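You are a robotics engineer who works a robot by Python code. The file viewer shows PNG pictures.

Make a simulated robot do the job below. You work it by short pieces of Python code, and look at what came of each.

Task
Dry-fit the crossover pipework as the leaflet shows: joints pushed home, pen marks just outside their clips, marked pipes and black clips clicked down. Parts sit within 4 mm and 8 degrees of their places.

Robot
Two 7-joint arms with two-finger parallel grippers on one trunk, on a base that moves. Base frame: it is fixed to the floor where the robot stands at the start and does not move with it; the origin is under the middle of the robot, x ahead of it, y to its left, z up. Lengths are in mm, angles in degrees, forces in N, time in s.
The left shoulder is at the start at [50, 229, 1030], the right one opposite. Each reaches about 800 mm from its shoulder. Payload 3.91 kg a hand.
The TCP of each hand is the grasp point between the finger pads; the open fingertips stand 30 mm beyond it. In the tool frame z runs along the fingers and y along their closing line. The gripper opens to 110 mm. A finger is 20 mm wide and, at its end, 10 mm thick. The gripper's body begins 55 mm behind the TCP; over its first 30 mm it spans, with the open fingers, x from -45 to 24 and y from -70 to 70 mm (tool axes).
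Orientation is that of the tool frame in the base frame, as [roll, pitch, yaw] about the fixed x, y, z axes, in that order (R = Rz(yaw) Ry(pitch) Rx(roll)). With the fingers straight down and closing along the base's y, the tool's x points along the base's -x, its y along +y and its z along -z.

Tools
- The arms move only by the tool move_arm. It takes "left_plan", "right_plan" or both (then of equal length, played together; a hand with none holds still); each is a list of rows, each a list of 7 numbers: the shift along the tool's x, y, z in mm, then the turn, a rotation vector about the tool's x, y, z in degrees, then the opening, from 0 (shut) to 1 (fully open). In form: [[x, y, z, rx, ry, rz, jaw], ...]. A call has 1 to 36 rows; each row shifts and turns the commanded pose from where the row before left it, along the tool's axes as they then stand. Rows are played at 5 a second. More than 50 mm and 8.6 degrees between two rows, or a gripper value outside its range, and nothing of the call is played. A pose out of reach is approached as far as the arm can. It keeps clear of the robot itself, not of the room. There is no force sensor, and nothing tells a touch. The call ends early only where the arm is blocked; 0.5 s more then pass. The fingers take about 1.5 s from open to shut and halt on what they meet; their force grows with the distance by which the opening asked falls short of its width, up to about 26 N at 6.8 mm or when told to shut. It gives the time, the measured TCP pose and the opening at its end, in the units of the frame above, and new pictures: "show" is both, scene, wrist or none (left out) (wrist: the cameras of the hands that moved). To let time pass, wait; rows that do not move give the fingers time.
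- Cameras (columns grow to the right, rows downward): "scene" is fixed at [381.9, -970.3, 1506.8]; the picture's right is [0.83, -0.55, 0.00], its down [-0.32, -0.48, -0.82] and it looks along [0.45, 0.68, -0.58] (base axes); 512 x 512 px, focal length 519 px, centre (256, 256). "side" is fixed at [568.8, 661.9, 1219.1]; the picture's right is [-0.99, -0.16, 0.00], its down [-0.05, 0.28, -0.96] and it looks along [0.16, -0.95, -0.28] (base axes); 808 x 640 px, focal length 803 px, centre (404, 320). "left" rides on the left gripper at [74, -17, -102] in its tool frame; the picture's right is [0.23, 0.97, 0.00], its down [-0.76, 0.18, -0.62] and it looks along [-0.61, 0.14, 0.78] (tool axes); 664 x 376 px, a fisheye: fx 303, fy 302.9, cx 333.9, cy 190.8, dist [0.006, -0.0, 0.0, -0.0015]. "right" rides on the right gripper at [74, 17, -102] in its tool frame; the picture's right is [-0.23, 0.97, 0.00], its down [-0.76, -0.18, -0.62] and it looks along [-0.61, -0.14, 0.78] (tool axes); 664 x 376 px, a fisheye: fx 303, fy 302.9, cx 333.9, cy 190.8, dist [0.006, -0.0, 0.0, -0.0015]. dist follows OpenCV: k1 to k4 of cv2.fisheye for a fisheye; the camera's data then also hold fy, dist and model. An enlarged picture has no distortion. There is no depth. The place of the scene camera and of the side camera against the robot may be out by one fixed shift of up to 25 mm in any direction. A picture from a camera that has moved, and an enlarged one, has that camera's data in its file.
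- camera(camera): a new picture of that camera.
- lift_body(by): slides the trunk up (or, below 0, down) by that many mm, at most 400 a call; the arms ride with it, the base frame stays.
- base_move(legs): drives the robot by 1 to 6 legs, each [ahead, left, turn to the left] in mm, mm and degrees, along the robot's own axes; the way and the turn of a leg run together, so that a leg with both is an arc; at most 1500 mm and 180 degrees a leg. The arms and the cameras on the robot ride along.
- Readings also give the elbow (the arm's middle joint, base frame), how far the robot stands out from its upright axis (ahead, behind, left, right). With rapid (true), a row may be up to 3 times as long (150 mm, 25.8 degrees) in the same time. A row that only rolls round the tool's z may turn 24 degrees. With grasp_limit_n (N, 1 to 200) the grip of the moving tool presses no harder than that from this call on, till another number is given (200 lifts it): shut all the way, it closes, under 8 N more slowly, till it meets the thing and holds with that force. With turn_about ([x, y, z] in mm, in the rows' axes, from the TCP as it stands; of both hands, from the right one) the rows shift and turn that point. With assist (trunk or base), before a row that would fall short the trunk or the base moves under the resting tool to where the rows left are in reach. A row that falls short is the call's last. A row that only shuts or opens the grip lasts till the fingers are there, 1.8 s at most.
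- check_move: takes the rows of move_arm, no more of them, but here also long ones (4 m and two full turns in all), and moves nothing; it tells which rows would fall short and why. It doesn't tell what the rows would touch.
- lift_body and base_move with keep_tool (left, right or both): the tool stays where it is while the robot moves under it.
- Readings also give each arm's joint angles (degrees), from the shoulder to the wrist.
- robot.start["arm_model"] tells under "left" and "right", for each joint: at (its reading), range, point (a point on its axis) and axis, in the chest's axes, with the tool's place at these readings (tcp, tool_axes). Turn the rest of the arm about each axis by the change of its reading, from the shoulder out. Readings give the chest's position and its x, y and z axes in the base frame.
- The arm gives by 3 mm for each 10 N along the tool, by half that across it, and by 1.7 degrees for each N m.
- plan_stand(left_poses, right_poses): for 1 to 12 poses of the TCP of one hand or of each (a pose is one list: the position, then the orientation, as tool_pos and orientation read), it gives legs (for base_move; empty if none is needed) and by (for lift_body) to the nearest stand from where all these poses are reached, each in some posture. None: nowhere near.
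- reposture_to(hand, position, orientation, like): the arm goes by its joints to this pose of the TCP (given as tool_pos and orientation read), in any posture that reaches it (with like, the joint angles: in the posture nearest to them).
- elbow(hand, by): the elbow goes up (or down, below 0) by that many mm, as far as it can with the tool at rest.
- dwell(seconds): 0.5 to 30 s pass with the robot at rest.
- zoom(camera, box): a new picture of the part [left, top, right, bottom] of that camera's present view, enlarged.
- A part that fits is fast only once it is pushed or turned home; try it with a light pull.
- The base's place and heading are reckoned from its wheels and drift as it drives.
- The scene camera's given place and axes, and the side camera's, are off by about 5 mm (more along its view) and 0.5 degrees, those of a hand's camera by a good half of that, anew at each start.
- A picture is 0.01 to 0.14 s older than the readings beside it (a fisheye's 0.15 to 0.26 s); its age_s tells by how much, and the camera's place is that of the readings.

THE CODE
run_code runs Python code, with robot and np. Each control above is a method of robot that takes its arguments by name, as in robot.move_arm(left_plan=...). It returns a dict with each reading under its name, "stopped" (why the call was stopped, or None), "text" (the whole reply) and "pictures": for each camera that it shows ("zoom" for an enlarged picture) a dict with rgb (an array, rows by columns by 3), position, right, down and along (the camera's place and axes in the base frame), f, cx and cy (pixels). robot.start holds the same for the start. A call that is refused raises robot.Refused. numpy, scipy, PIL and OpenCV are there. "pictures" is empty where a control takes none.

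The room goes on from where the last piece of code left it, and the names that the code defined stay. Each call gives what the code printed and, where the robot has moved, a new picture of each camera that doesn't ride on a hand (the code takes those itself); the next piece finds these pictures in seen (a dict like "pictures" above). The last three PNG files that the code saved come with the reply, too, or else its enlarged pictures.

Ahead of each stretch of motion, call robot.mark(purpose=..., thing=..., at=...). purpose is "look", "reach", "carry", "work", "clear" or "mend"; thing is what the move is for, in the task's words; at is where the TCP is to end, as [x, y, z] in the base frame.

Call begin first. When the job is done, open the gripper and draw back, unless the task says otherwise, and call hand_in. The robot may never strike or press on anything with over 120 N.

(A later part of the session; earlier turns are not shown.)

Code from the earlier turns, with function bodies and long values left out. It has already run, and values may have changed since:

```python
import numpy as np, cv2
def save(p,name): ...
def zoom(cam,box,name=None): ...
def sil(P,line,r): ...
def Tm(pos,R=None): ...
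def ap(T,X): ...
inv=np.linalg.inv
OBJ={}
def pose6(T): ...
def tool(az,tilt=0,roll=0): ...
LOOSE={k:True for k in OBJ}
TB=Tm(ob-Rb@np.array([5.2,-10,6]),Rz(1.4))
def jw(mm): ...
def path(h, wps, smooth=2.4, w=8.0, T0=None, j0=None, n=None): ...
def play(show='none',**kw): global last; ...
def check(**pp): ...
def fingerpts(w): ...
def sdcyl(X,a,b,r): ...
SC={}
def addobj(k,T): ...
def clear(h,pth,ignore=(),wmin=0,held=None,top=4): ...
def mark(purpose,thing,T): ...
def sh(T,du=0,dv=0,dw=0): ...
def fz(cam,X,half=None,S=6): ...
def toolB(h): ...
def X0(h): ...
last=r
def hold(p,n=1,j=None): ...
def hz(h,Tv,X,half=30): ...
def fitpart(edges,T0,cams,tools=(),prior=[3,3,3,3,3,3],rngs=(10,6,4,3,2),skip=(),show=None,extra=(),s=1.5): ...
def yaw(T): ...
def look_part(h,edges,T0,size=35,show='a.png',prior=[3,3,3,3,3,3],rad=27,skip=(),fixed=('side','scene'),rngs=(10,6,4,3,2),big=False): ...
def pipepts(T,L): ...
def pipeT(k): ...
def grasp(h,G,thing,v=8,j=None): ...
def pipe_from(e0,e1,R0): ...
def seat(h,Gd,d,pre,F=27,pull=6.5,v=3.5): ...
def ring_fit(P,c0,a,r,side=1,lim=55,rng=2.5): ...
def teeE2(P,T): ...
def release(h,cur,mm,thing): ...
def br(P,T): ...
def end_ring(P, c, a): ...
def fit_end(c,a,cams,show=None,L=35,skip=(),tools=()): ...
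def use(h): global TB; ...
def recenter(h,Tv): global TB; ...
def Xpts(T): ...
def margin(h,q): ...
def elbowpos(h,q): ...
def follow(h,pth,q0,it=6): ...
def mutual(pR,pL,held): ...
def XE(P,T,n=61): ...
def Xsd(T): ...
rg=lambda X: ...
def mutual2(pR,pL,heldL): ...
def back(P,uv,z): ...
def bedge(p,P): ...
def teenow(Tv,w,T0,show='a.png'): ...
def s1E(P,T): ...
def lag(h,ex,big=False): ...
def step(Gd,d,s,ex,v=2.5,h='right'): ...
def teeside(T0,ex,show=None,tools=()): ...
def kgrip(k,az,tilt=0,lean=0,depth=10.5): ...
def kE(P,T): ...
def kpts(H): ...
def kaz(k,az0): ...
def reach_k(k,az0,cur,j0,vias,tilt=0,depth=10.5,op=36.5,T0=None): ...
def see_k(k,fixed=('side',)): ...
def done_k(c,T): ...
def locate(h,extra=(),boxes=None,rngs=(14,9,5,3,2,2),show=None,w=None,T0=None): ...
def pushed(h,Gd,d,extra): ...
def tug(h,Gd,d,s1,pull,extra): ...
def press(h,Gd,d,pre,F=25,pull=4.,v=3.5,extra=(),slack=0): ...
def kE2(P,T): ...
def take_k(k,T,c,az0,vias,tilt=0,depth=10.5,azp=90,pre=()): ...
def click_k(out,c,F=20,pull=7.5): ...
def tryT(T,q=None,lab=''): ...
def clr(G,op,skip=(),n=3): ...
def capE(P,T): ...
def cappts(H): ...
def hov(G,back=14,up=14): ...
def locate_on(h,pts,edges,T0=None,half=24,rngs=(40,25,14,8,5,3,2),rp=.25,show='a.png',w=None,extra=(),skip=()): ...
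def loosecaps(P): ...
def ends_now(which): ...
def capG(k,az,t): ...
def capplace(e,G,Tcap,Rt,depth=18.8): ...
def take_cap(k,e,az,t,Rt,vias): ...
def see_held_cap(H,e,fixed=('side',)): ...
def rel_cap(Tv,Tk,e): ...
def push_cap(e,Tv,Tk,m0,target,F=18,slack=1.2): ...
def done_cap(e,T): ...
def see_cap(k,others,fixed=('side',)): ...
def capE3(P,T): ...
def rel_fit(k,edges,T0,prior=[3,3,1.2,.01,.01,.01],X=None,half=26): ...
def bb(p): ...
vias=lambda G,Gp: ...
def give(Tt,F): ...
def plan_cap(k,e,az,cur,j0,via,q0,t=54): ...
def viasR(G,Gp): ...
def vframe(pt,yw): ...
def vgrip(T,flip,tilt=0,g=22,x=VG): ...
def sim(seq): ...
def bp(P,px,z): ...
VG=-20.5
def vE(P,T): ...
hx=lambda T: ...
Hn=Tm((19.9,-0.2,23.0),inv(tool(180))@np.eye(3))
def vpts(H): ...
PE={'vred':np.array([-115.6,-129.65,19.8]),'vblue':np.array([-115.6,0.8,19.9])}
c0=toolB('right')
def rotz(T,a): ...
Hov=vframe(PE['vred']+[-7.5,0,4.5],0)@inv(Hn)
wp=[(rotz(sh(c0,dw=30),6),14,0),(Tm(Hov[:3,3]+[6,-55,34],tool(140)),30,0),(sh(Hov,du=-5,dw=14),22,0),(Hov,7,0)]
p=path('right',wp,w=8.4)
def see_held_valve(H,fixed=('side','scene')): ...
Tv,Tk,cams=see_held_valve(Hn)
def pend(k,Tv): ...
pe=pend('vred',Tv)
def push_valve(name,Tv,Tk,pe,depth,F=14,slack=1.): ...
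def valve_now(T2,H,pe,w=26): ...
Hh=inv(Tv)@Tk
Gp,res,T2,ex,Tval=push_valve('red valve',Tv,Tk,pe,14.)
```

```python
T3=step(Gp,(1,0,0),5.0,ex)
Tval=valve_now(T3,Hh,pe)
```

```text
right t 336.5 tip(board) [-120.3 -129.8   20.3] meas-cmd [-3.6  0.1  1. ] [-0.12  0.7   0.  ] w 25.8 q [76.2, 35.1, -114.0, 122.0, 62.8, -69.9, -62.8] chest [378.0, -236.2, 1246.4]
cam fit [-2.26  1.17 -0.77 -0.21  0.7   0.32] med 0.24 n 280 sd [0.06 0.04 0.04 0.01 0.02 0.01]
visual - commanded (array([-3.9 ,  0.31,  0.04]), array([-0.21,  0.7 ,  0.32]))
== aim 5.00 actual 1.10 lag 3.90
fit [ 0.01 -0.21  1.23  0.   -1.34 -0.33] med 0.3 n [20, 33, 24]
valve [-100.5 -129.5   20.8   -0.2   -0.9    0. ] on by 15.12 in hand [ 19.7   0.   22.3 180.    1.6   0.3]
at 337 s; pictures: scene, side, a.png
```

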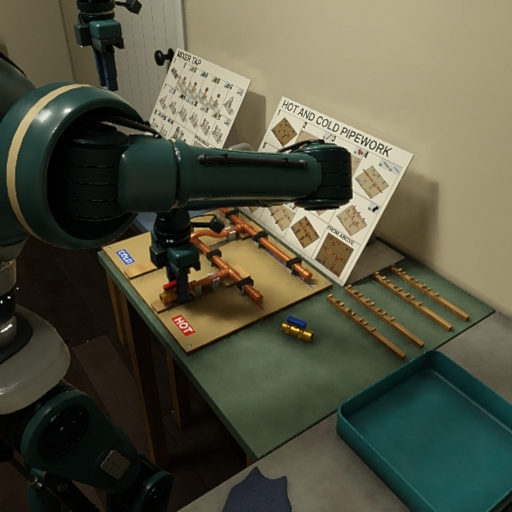

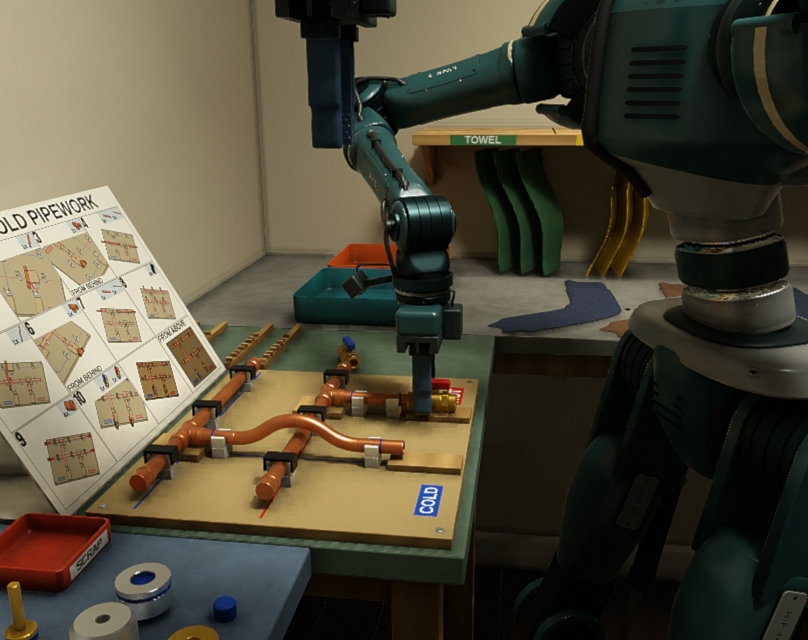

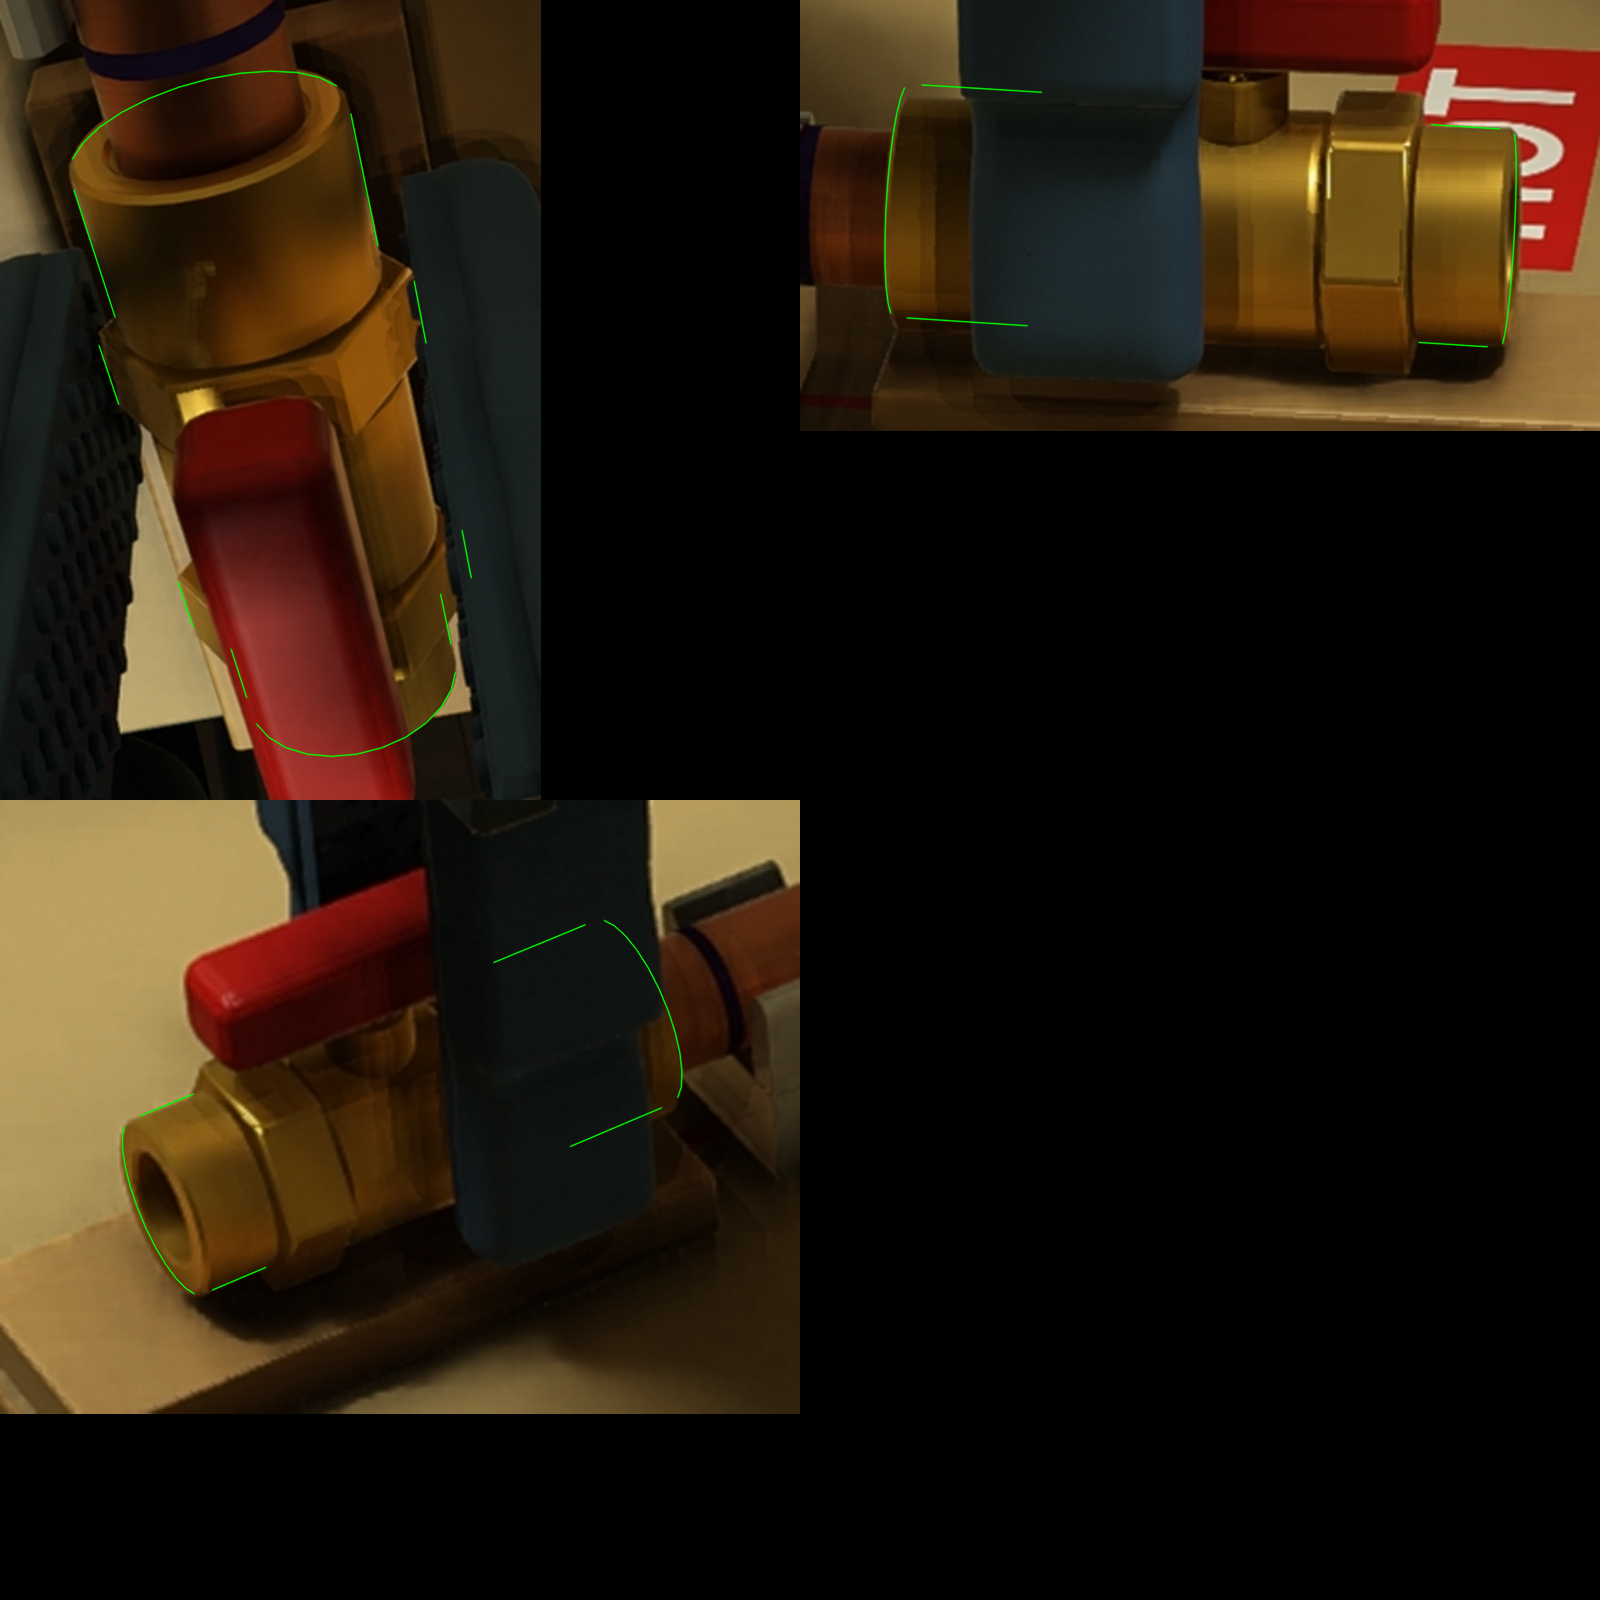

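```python
us=np.arange(-250,250,.25); d=SC['board'](np.c_[us,np.full(len(us),-50),np.full(len(us),-5)]); print('u',us[d<0][[0,-1]])
vs=np.arange(-350,250,.25); d=SC['board'](np.c_[np.zeros(len(vs)),vs,np.full(len(vs),-5)]); print('v',vs[d<0][[0,-1]])
Zs=zoom('scene',[308,226,362,284]); save({'rgb':np.clip(cv2.resize(Zs['rgb'],None,fx=2,fy=2,interpolation=cv2.INTER_CUBIC)*1.8,0,255).astype(np.uint8)},'a.png')
Zd=zoom('side',[160,325,230,385]); save({'rgb':np.clip(cv2.resize(Zd['rgb'],None,fx=1.5,fy=1.5,interpolation=cv2.INTER_CUBIC)*1.8,0,255).astype(np.uint8)},'b.png'); print(Zs['rgb'].shape,Zd['rgb'].shape)
```

```text
u [-177.75  167.75]
v [-264.75  135.75]
(512, 512, 3) (640, 808, 3)
at 337 s; pictures: a.png, b.png
```

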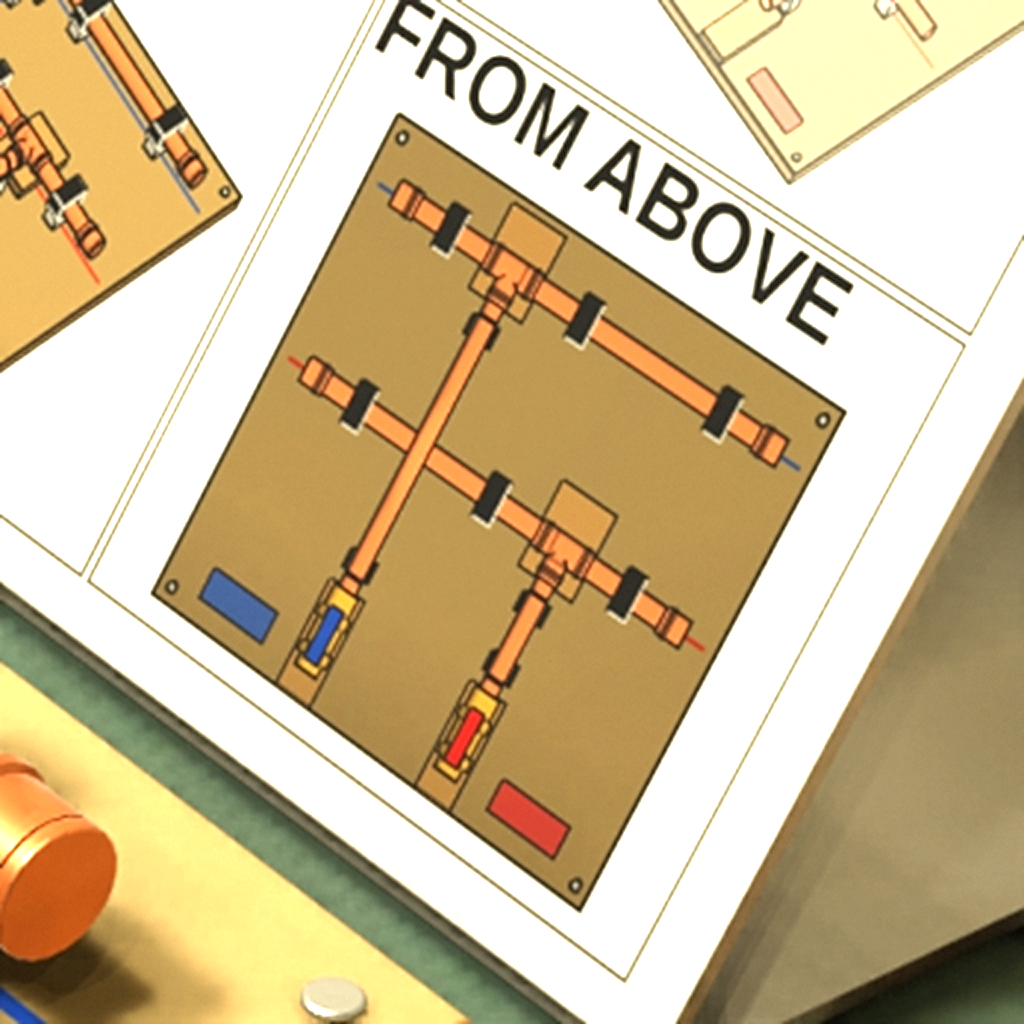

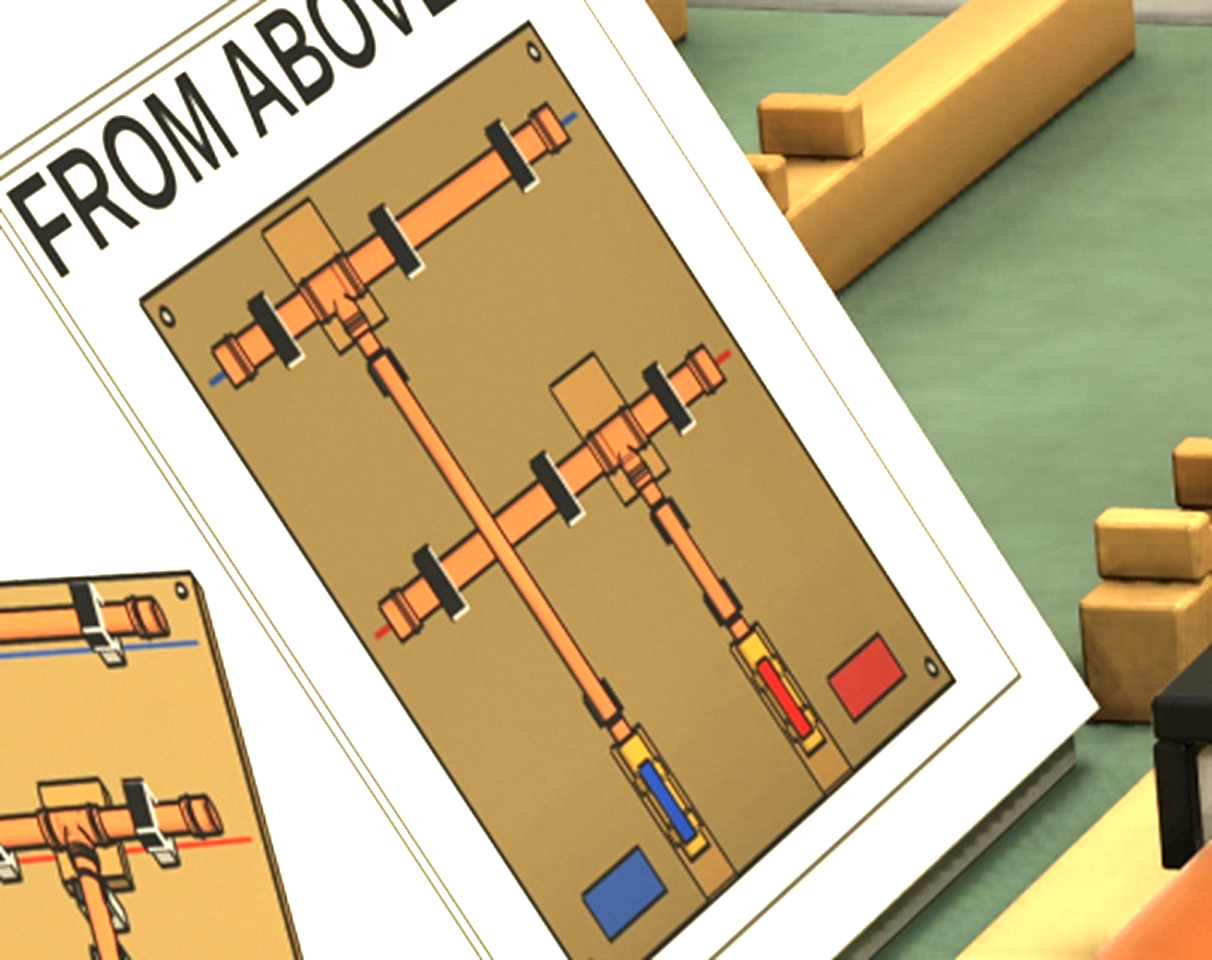

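```python
VAL={'vred':vframe((-100.5,-129.6,19.6),0)}; addobj('vred',VAL['vred'])
cur=sh(Gp,du=1.45)
G=vgrip(OBJ['vblue'],1,g=23,x=VG); Hv=sh(G,dw=32)
wp=[(sh(cur,dw=44),14,jw(42)),(Tm(sh(G,du=-25,dv=35,dw=66)[:3,3],tool(122)),36,jw(44)),(Hv,14,jw(44))]
p=path('right',wp,T0=TB@cur,j0=jw(35),w=8.4)
clear('right',p,top=5); rr=check(right=[(TB@cur,0.)]+p)
```

```text
clearance: [('finger', 'vred', 4.5, 0), ('finger', 'vH', 8.7, 0), ('finger', 'M', 10.0, 0), ('finger', 'vblue', 14.8, 14), ('finger', 'board', 16.3, 0)]
18 rows: every row is in reach
at 337 s; pictures: scene, side
```

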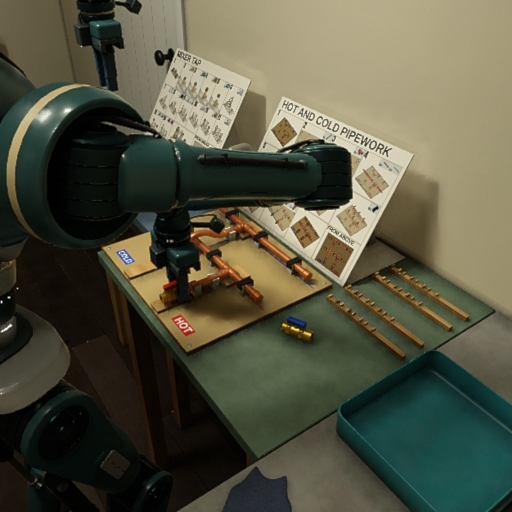

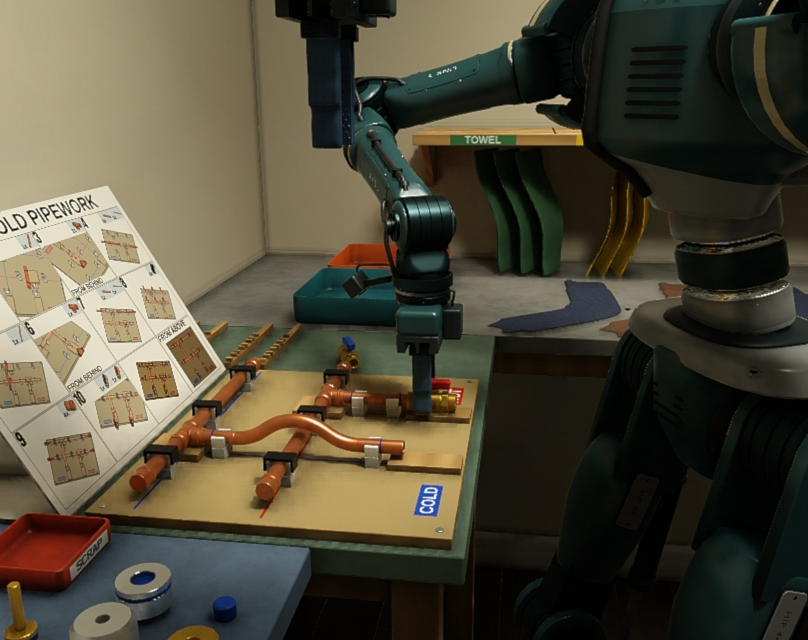

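```python
wp=[(sh(cur,dw=48),14,jw(42)),(Tm(sh(G,du=-25,dv=35,dw=66)[:3,3],tool(122)),36,jw(44)),(Hv,14,jw(44))]
p=path('right',wp,T0=TB@cur,j0=jw(35),w=8.4)
dm=[round(float(SC['vred'](ap(inv(TB)@T,fingerpts(j*110))).min()),1) for T,j in p[:8]]; print(dm); assert min(dm)>4
release('right',cur,35,'red valve')
mark('reach','blue valve',G); r=play(right=hold(path('right',wp,w=8.4),2))
k='vblue'
Tv,tl=locate('right',extra=[lambda X:np.linalg.norm(X-ap(OBJ[k],(-29,0,5)),axis=1)-32],rngs=(24,16,9,5,3,2,2),show='b.png')
cams=[hz('right',Tv,ap(OBJ[k],(-29,0,5)),40)]+[fz(c,ap(OBJ[k],(-29,0,5))) for c in('side','scene')]
Tblue=fitpart(vE,OBJ[k],cams,[('right',Tv,44)],skip=(k,),prior=[2,2,.3,.01,.01,3],rngs=(10,6,4,3,2),extra=hx(OBJ[k]),show='a.png'); print(np.array(pose6(Tblue)),np.array(pose6(OBJ[k])))
```

```text
[4.4, 5.0, 9.1, 12.6, 11.0, 16.1, 36.7, 61.8]
right t 337.2 tip(board) [-119.  -130.4   20.1] meas-cmd [ 1.1 -0.4  0.8] [-0.11  0.3   0.2 ] w 34.5 q [76.1, 35.2, -114.1, 122.3, 61.9, -70.2, -62.2] chest [378.7, -236.3, 1246.4]
right t 341.1 tip(board) [  22.6 -343.2   30.6] meas-cmd [ 1.9 -0.1  0.2] [-0.05  0.31 -0.06] w 44.1 q [77.5, 76.5, -109.9, 113.7, 73.3, -62.4, -50.7] chest [379.2, -237.6, 1247.7]
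cam fit [ 0.27 -0.   -0.13 -0.08 -0.    0.13] med 0.01 n 16 sd [2.15 4.   3.22 0.46 0.46 0.31]
visual - commanded (array([ 0.11, -0.23, -0.23]), array([-0.08, -0.  ,  0.13]))
fit [-0.34  0.23  0.2   0.    0.   -0.14] med 0.48 n [47, 28, 40]
[  29.5 -361.4   -0.5   -0.     0.   -64.4] [  29.8 -361.6   -0.7    0.     0.   -64.2]
at 341 s; pictures: scene, side, b.png, a.png
```

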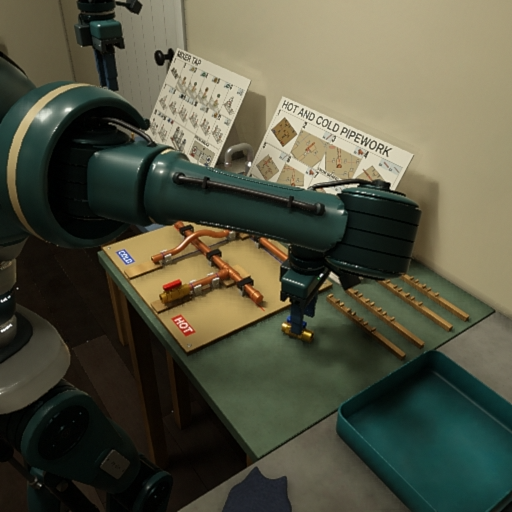

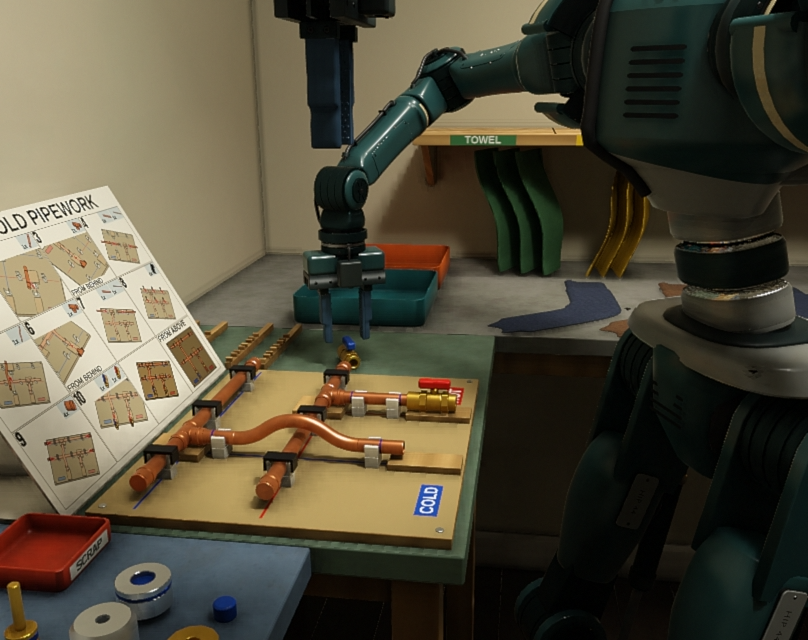

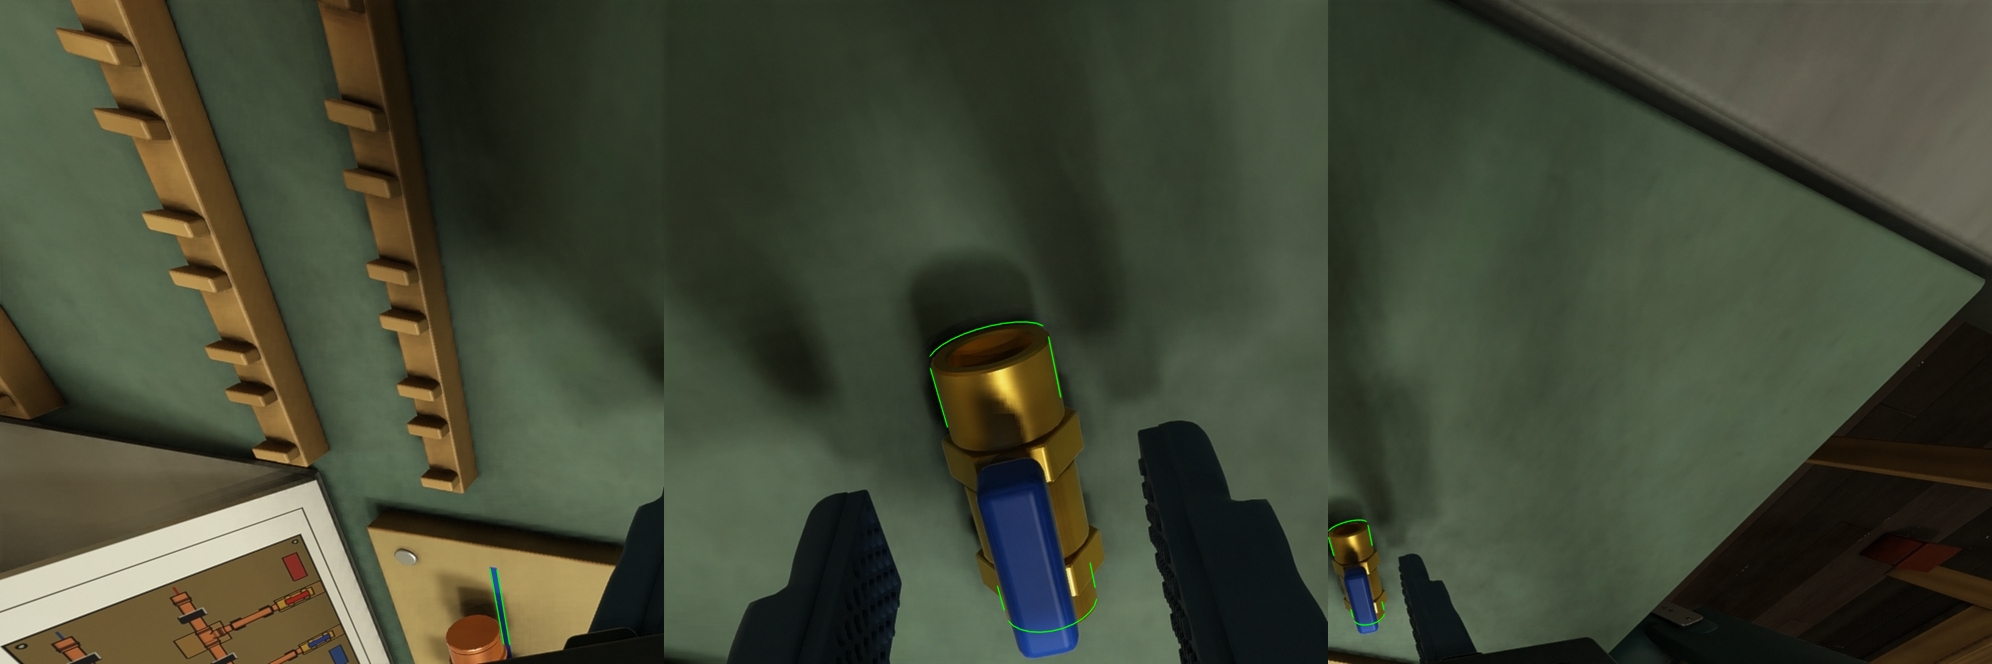

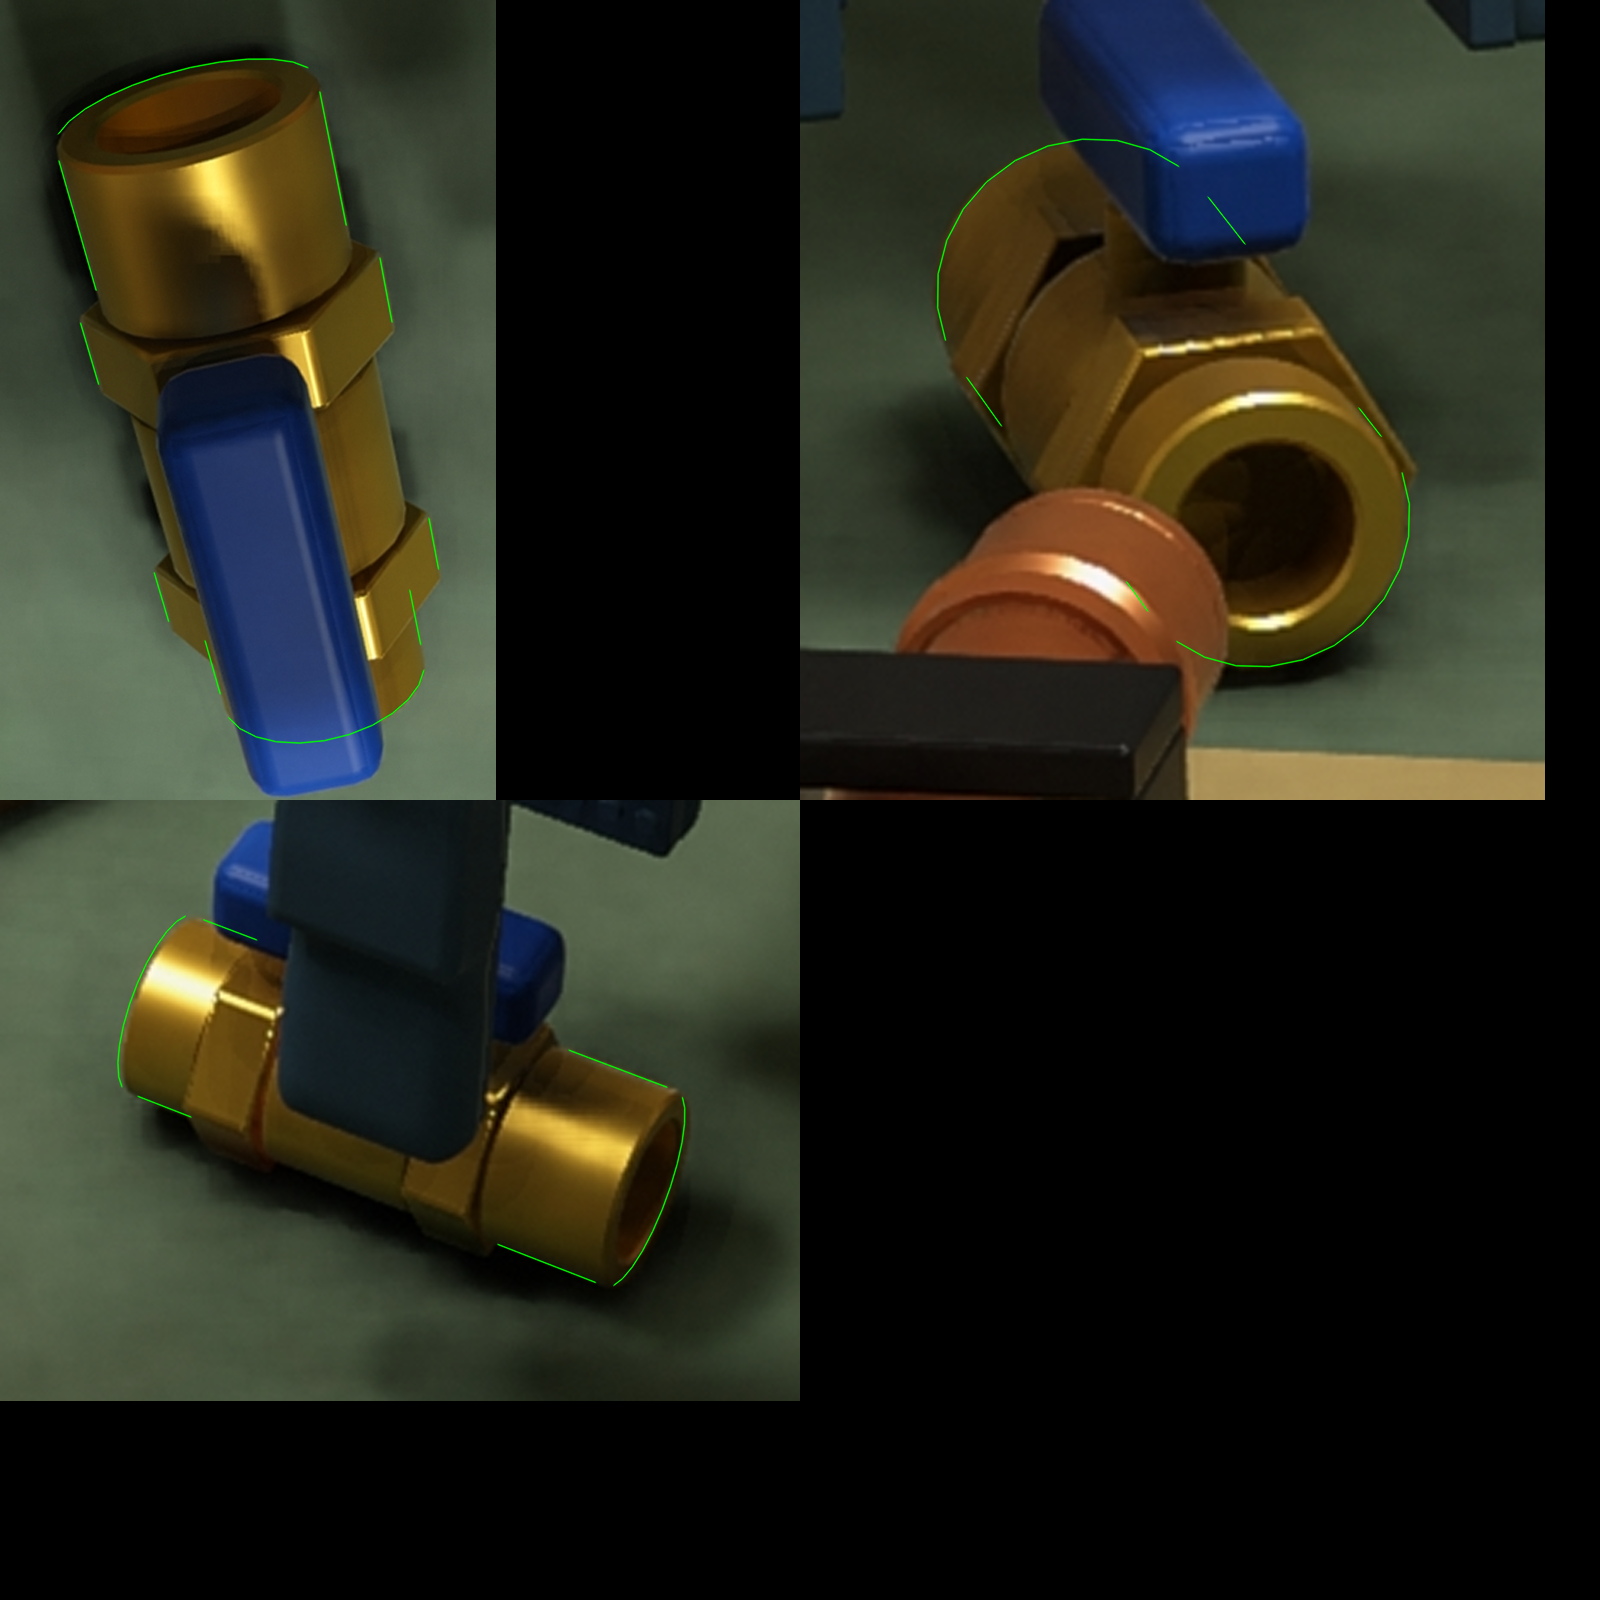

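```python
OBJ['vblue']=Tblue
G=vgrip(Tm((29.6,-361.4,-0.7),Tblue[:3,:3]),1,g=23.3,x=VG)
w=grasp('right',G,'blue valve',v=8); print('w',w)
LOOSE['vblue']=False; del SC['vblue']
Tc=toolB('right')
Z=hz('right',Tc,ap(Tblue,(-25,0,5)),40)
T=fitpart(vE,Tc@Hn,[Z],[('right',Tc,w)],prior=[2,1,1,.01,1,3],rngs=(14,8,5,3,2),extra=hx(Tblue),show='a.png'); print(np.array(pose6(inv(Tc)@T)))
Hov=vframe(PE['vblue']+[-7.5,0,4.5],0)@inv(Hn); c0=toolB('right')
wp=[(rotz(sh(c0,du=-6,dv=6,dw=48),4),16,0),(Tm((-35,-250,100),tool(138)),36,0),(Tm((-135,-70,100),tool(172)),40,0),(sh(Hov,du=-5,dv=-3,dw=22),24,0),(Hov,8,0)]
p=path('right',wp,w=8.4); clear('right',p[2:],held=vpts(Hn),top=8); rr=check(right=p)
q,mm,ee,Q=follow('right',p,last['right_joint angles']); print(q.round(),mm,ee,Q[:,3].max())
```

```text
right t 343.3 tip(board) [  21.7 -343.3   -1.2] meas-cmd [ 1.1 -0.4  0.2] [ 0.04  0.36 -0.31] w 25.7 q [74.1, 73.0, -112.5, 109.6, 70.8, -56.9, -48.9] chest [377.7, -236.4, 1250.8]
w 25.7
fit [ 0.12 -0.54  2.34 -0.   -4.    0.33] med 0.15 n [30]
[  20.4   -0.1   20.7 -176.4    1.7   -0.3]
clearance: [('held', 'vC', 5.1, 17), ('held', 'X', 7.5, 17), ('finger', 'vC', 9.6, 17), ('held', 'board', 12.9, 17), ('finger', 'board', 17.4, 17), ('finger', 'X', 17.4, 17), ('held', 'vred', 17.9, 7), ('finger', 'vred', 22.4, 8)]
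20 rows: every row is in reach
[ 65.  13. -98. 102.  63. -82. -64.] 16.222449665759356 1.2540736531823595e-12 127.77755033424064
at 343 s; pictures: scene, side, a.png
```

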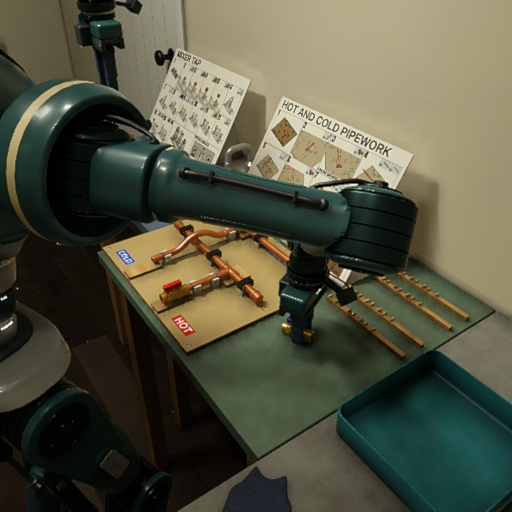

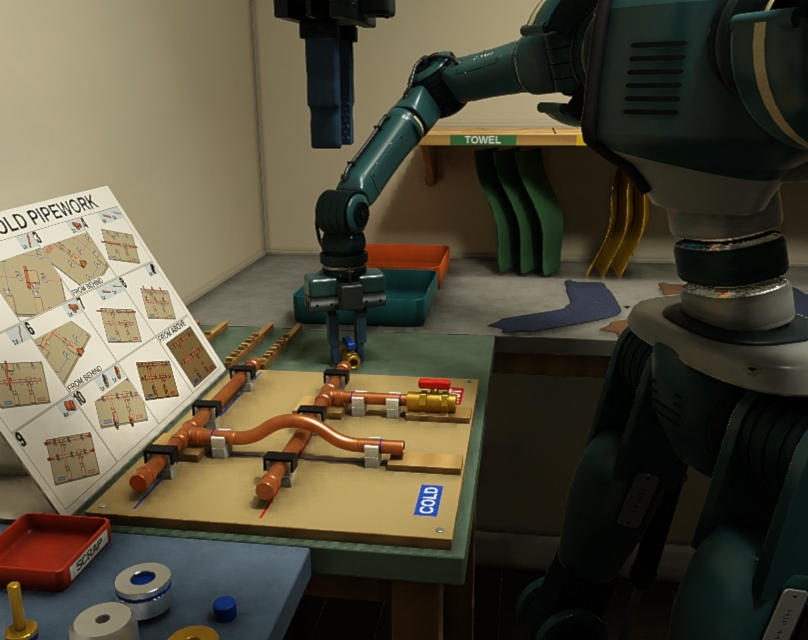

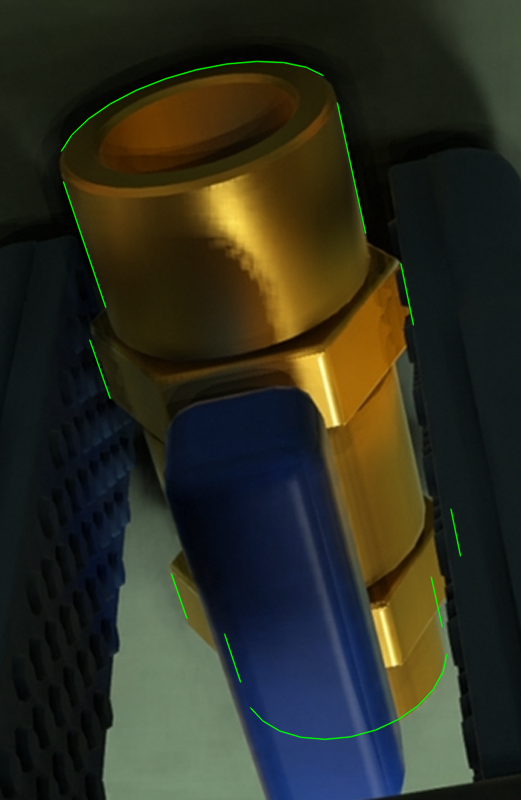

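```python
mark('carry','blue valve',Hov); r=play(right=hold(p,2))
Tv,Tk,cams=see_held_valve(Hn)
import shutil; shutil.copy('a.png','c.png')
pe=pend('vblue',Tv)
```

```text
right t 347.8 tip(board) [-140.7    1.1   23.7] meas-cmd [2.2 0.5 0.3] [ 0.11 -0.2   0.2 ] w 25.7 q [75.4, 10.7, -108.7, 102.6, 70.4, -73.0, -59.7] chest [377.1, -237.4, 1246.1]
cam fit [ 0.43  1.78 -0.53 -0.09 -0.11  0.37] med 0.25 n 248 sd [0.07 0.05 0.04 0.02 0.03 0.01]
visual - commanded (array([ 0.56,  1.12, -0.69]), array([-0.09, -0.11,  0.37]))
fit [ 0.32 -0.08  1.11  0.   -0.25  0.16] med 0.27 n [27, 37, 27]
valve [-122.2    2.    24.9   -0.1   -0.4    0.5] in hand [ 20.2  -0.1  21.9 180.    0.2  -0.2]
fit [-0.05 -0.01 -0.1   0.    0.    0.  ] med 0.26 n [30, 30, 24]
pipe end [-115.65    0.79   19.8 ]
at 348 s; pictures: scene, side, b.png, c.png, a.png
```

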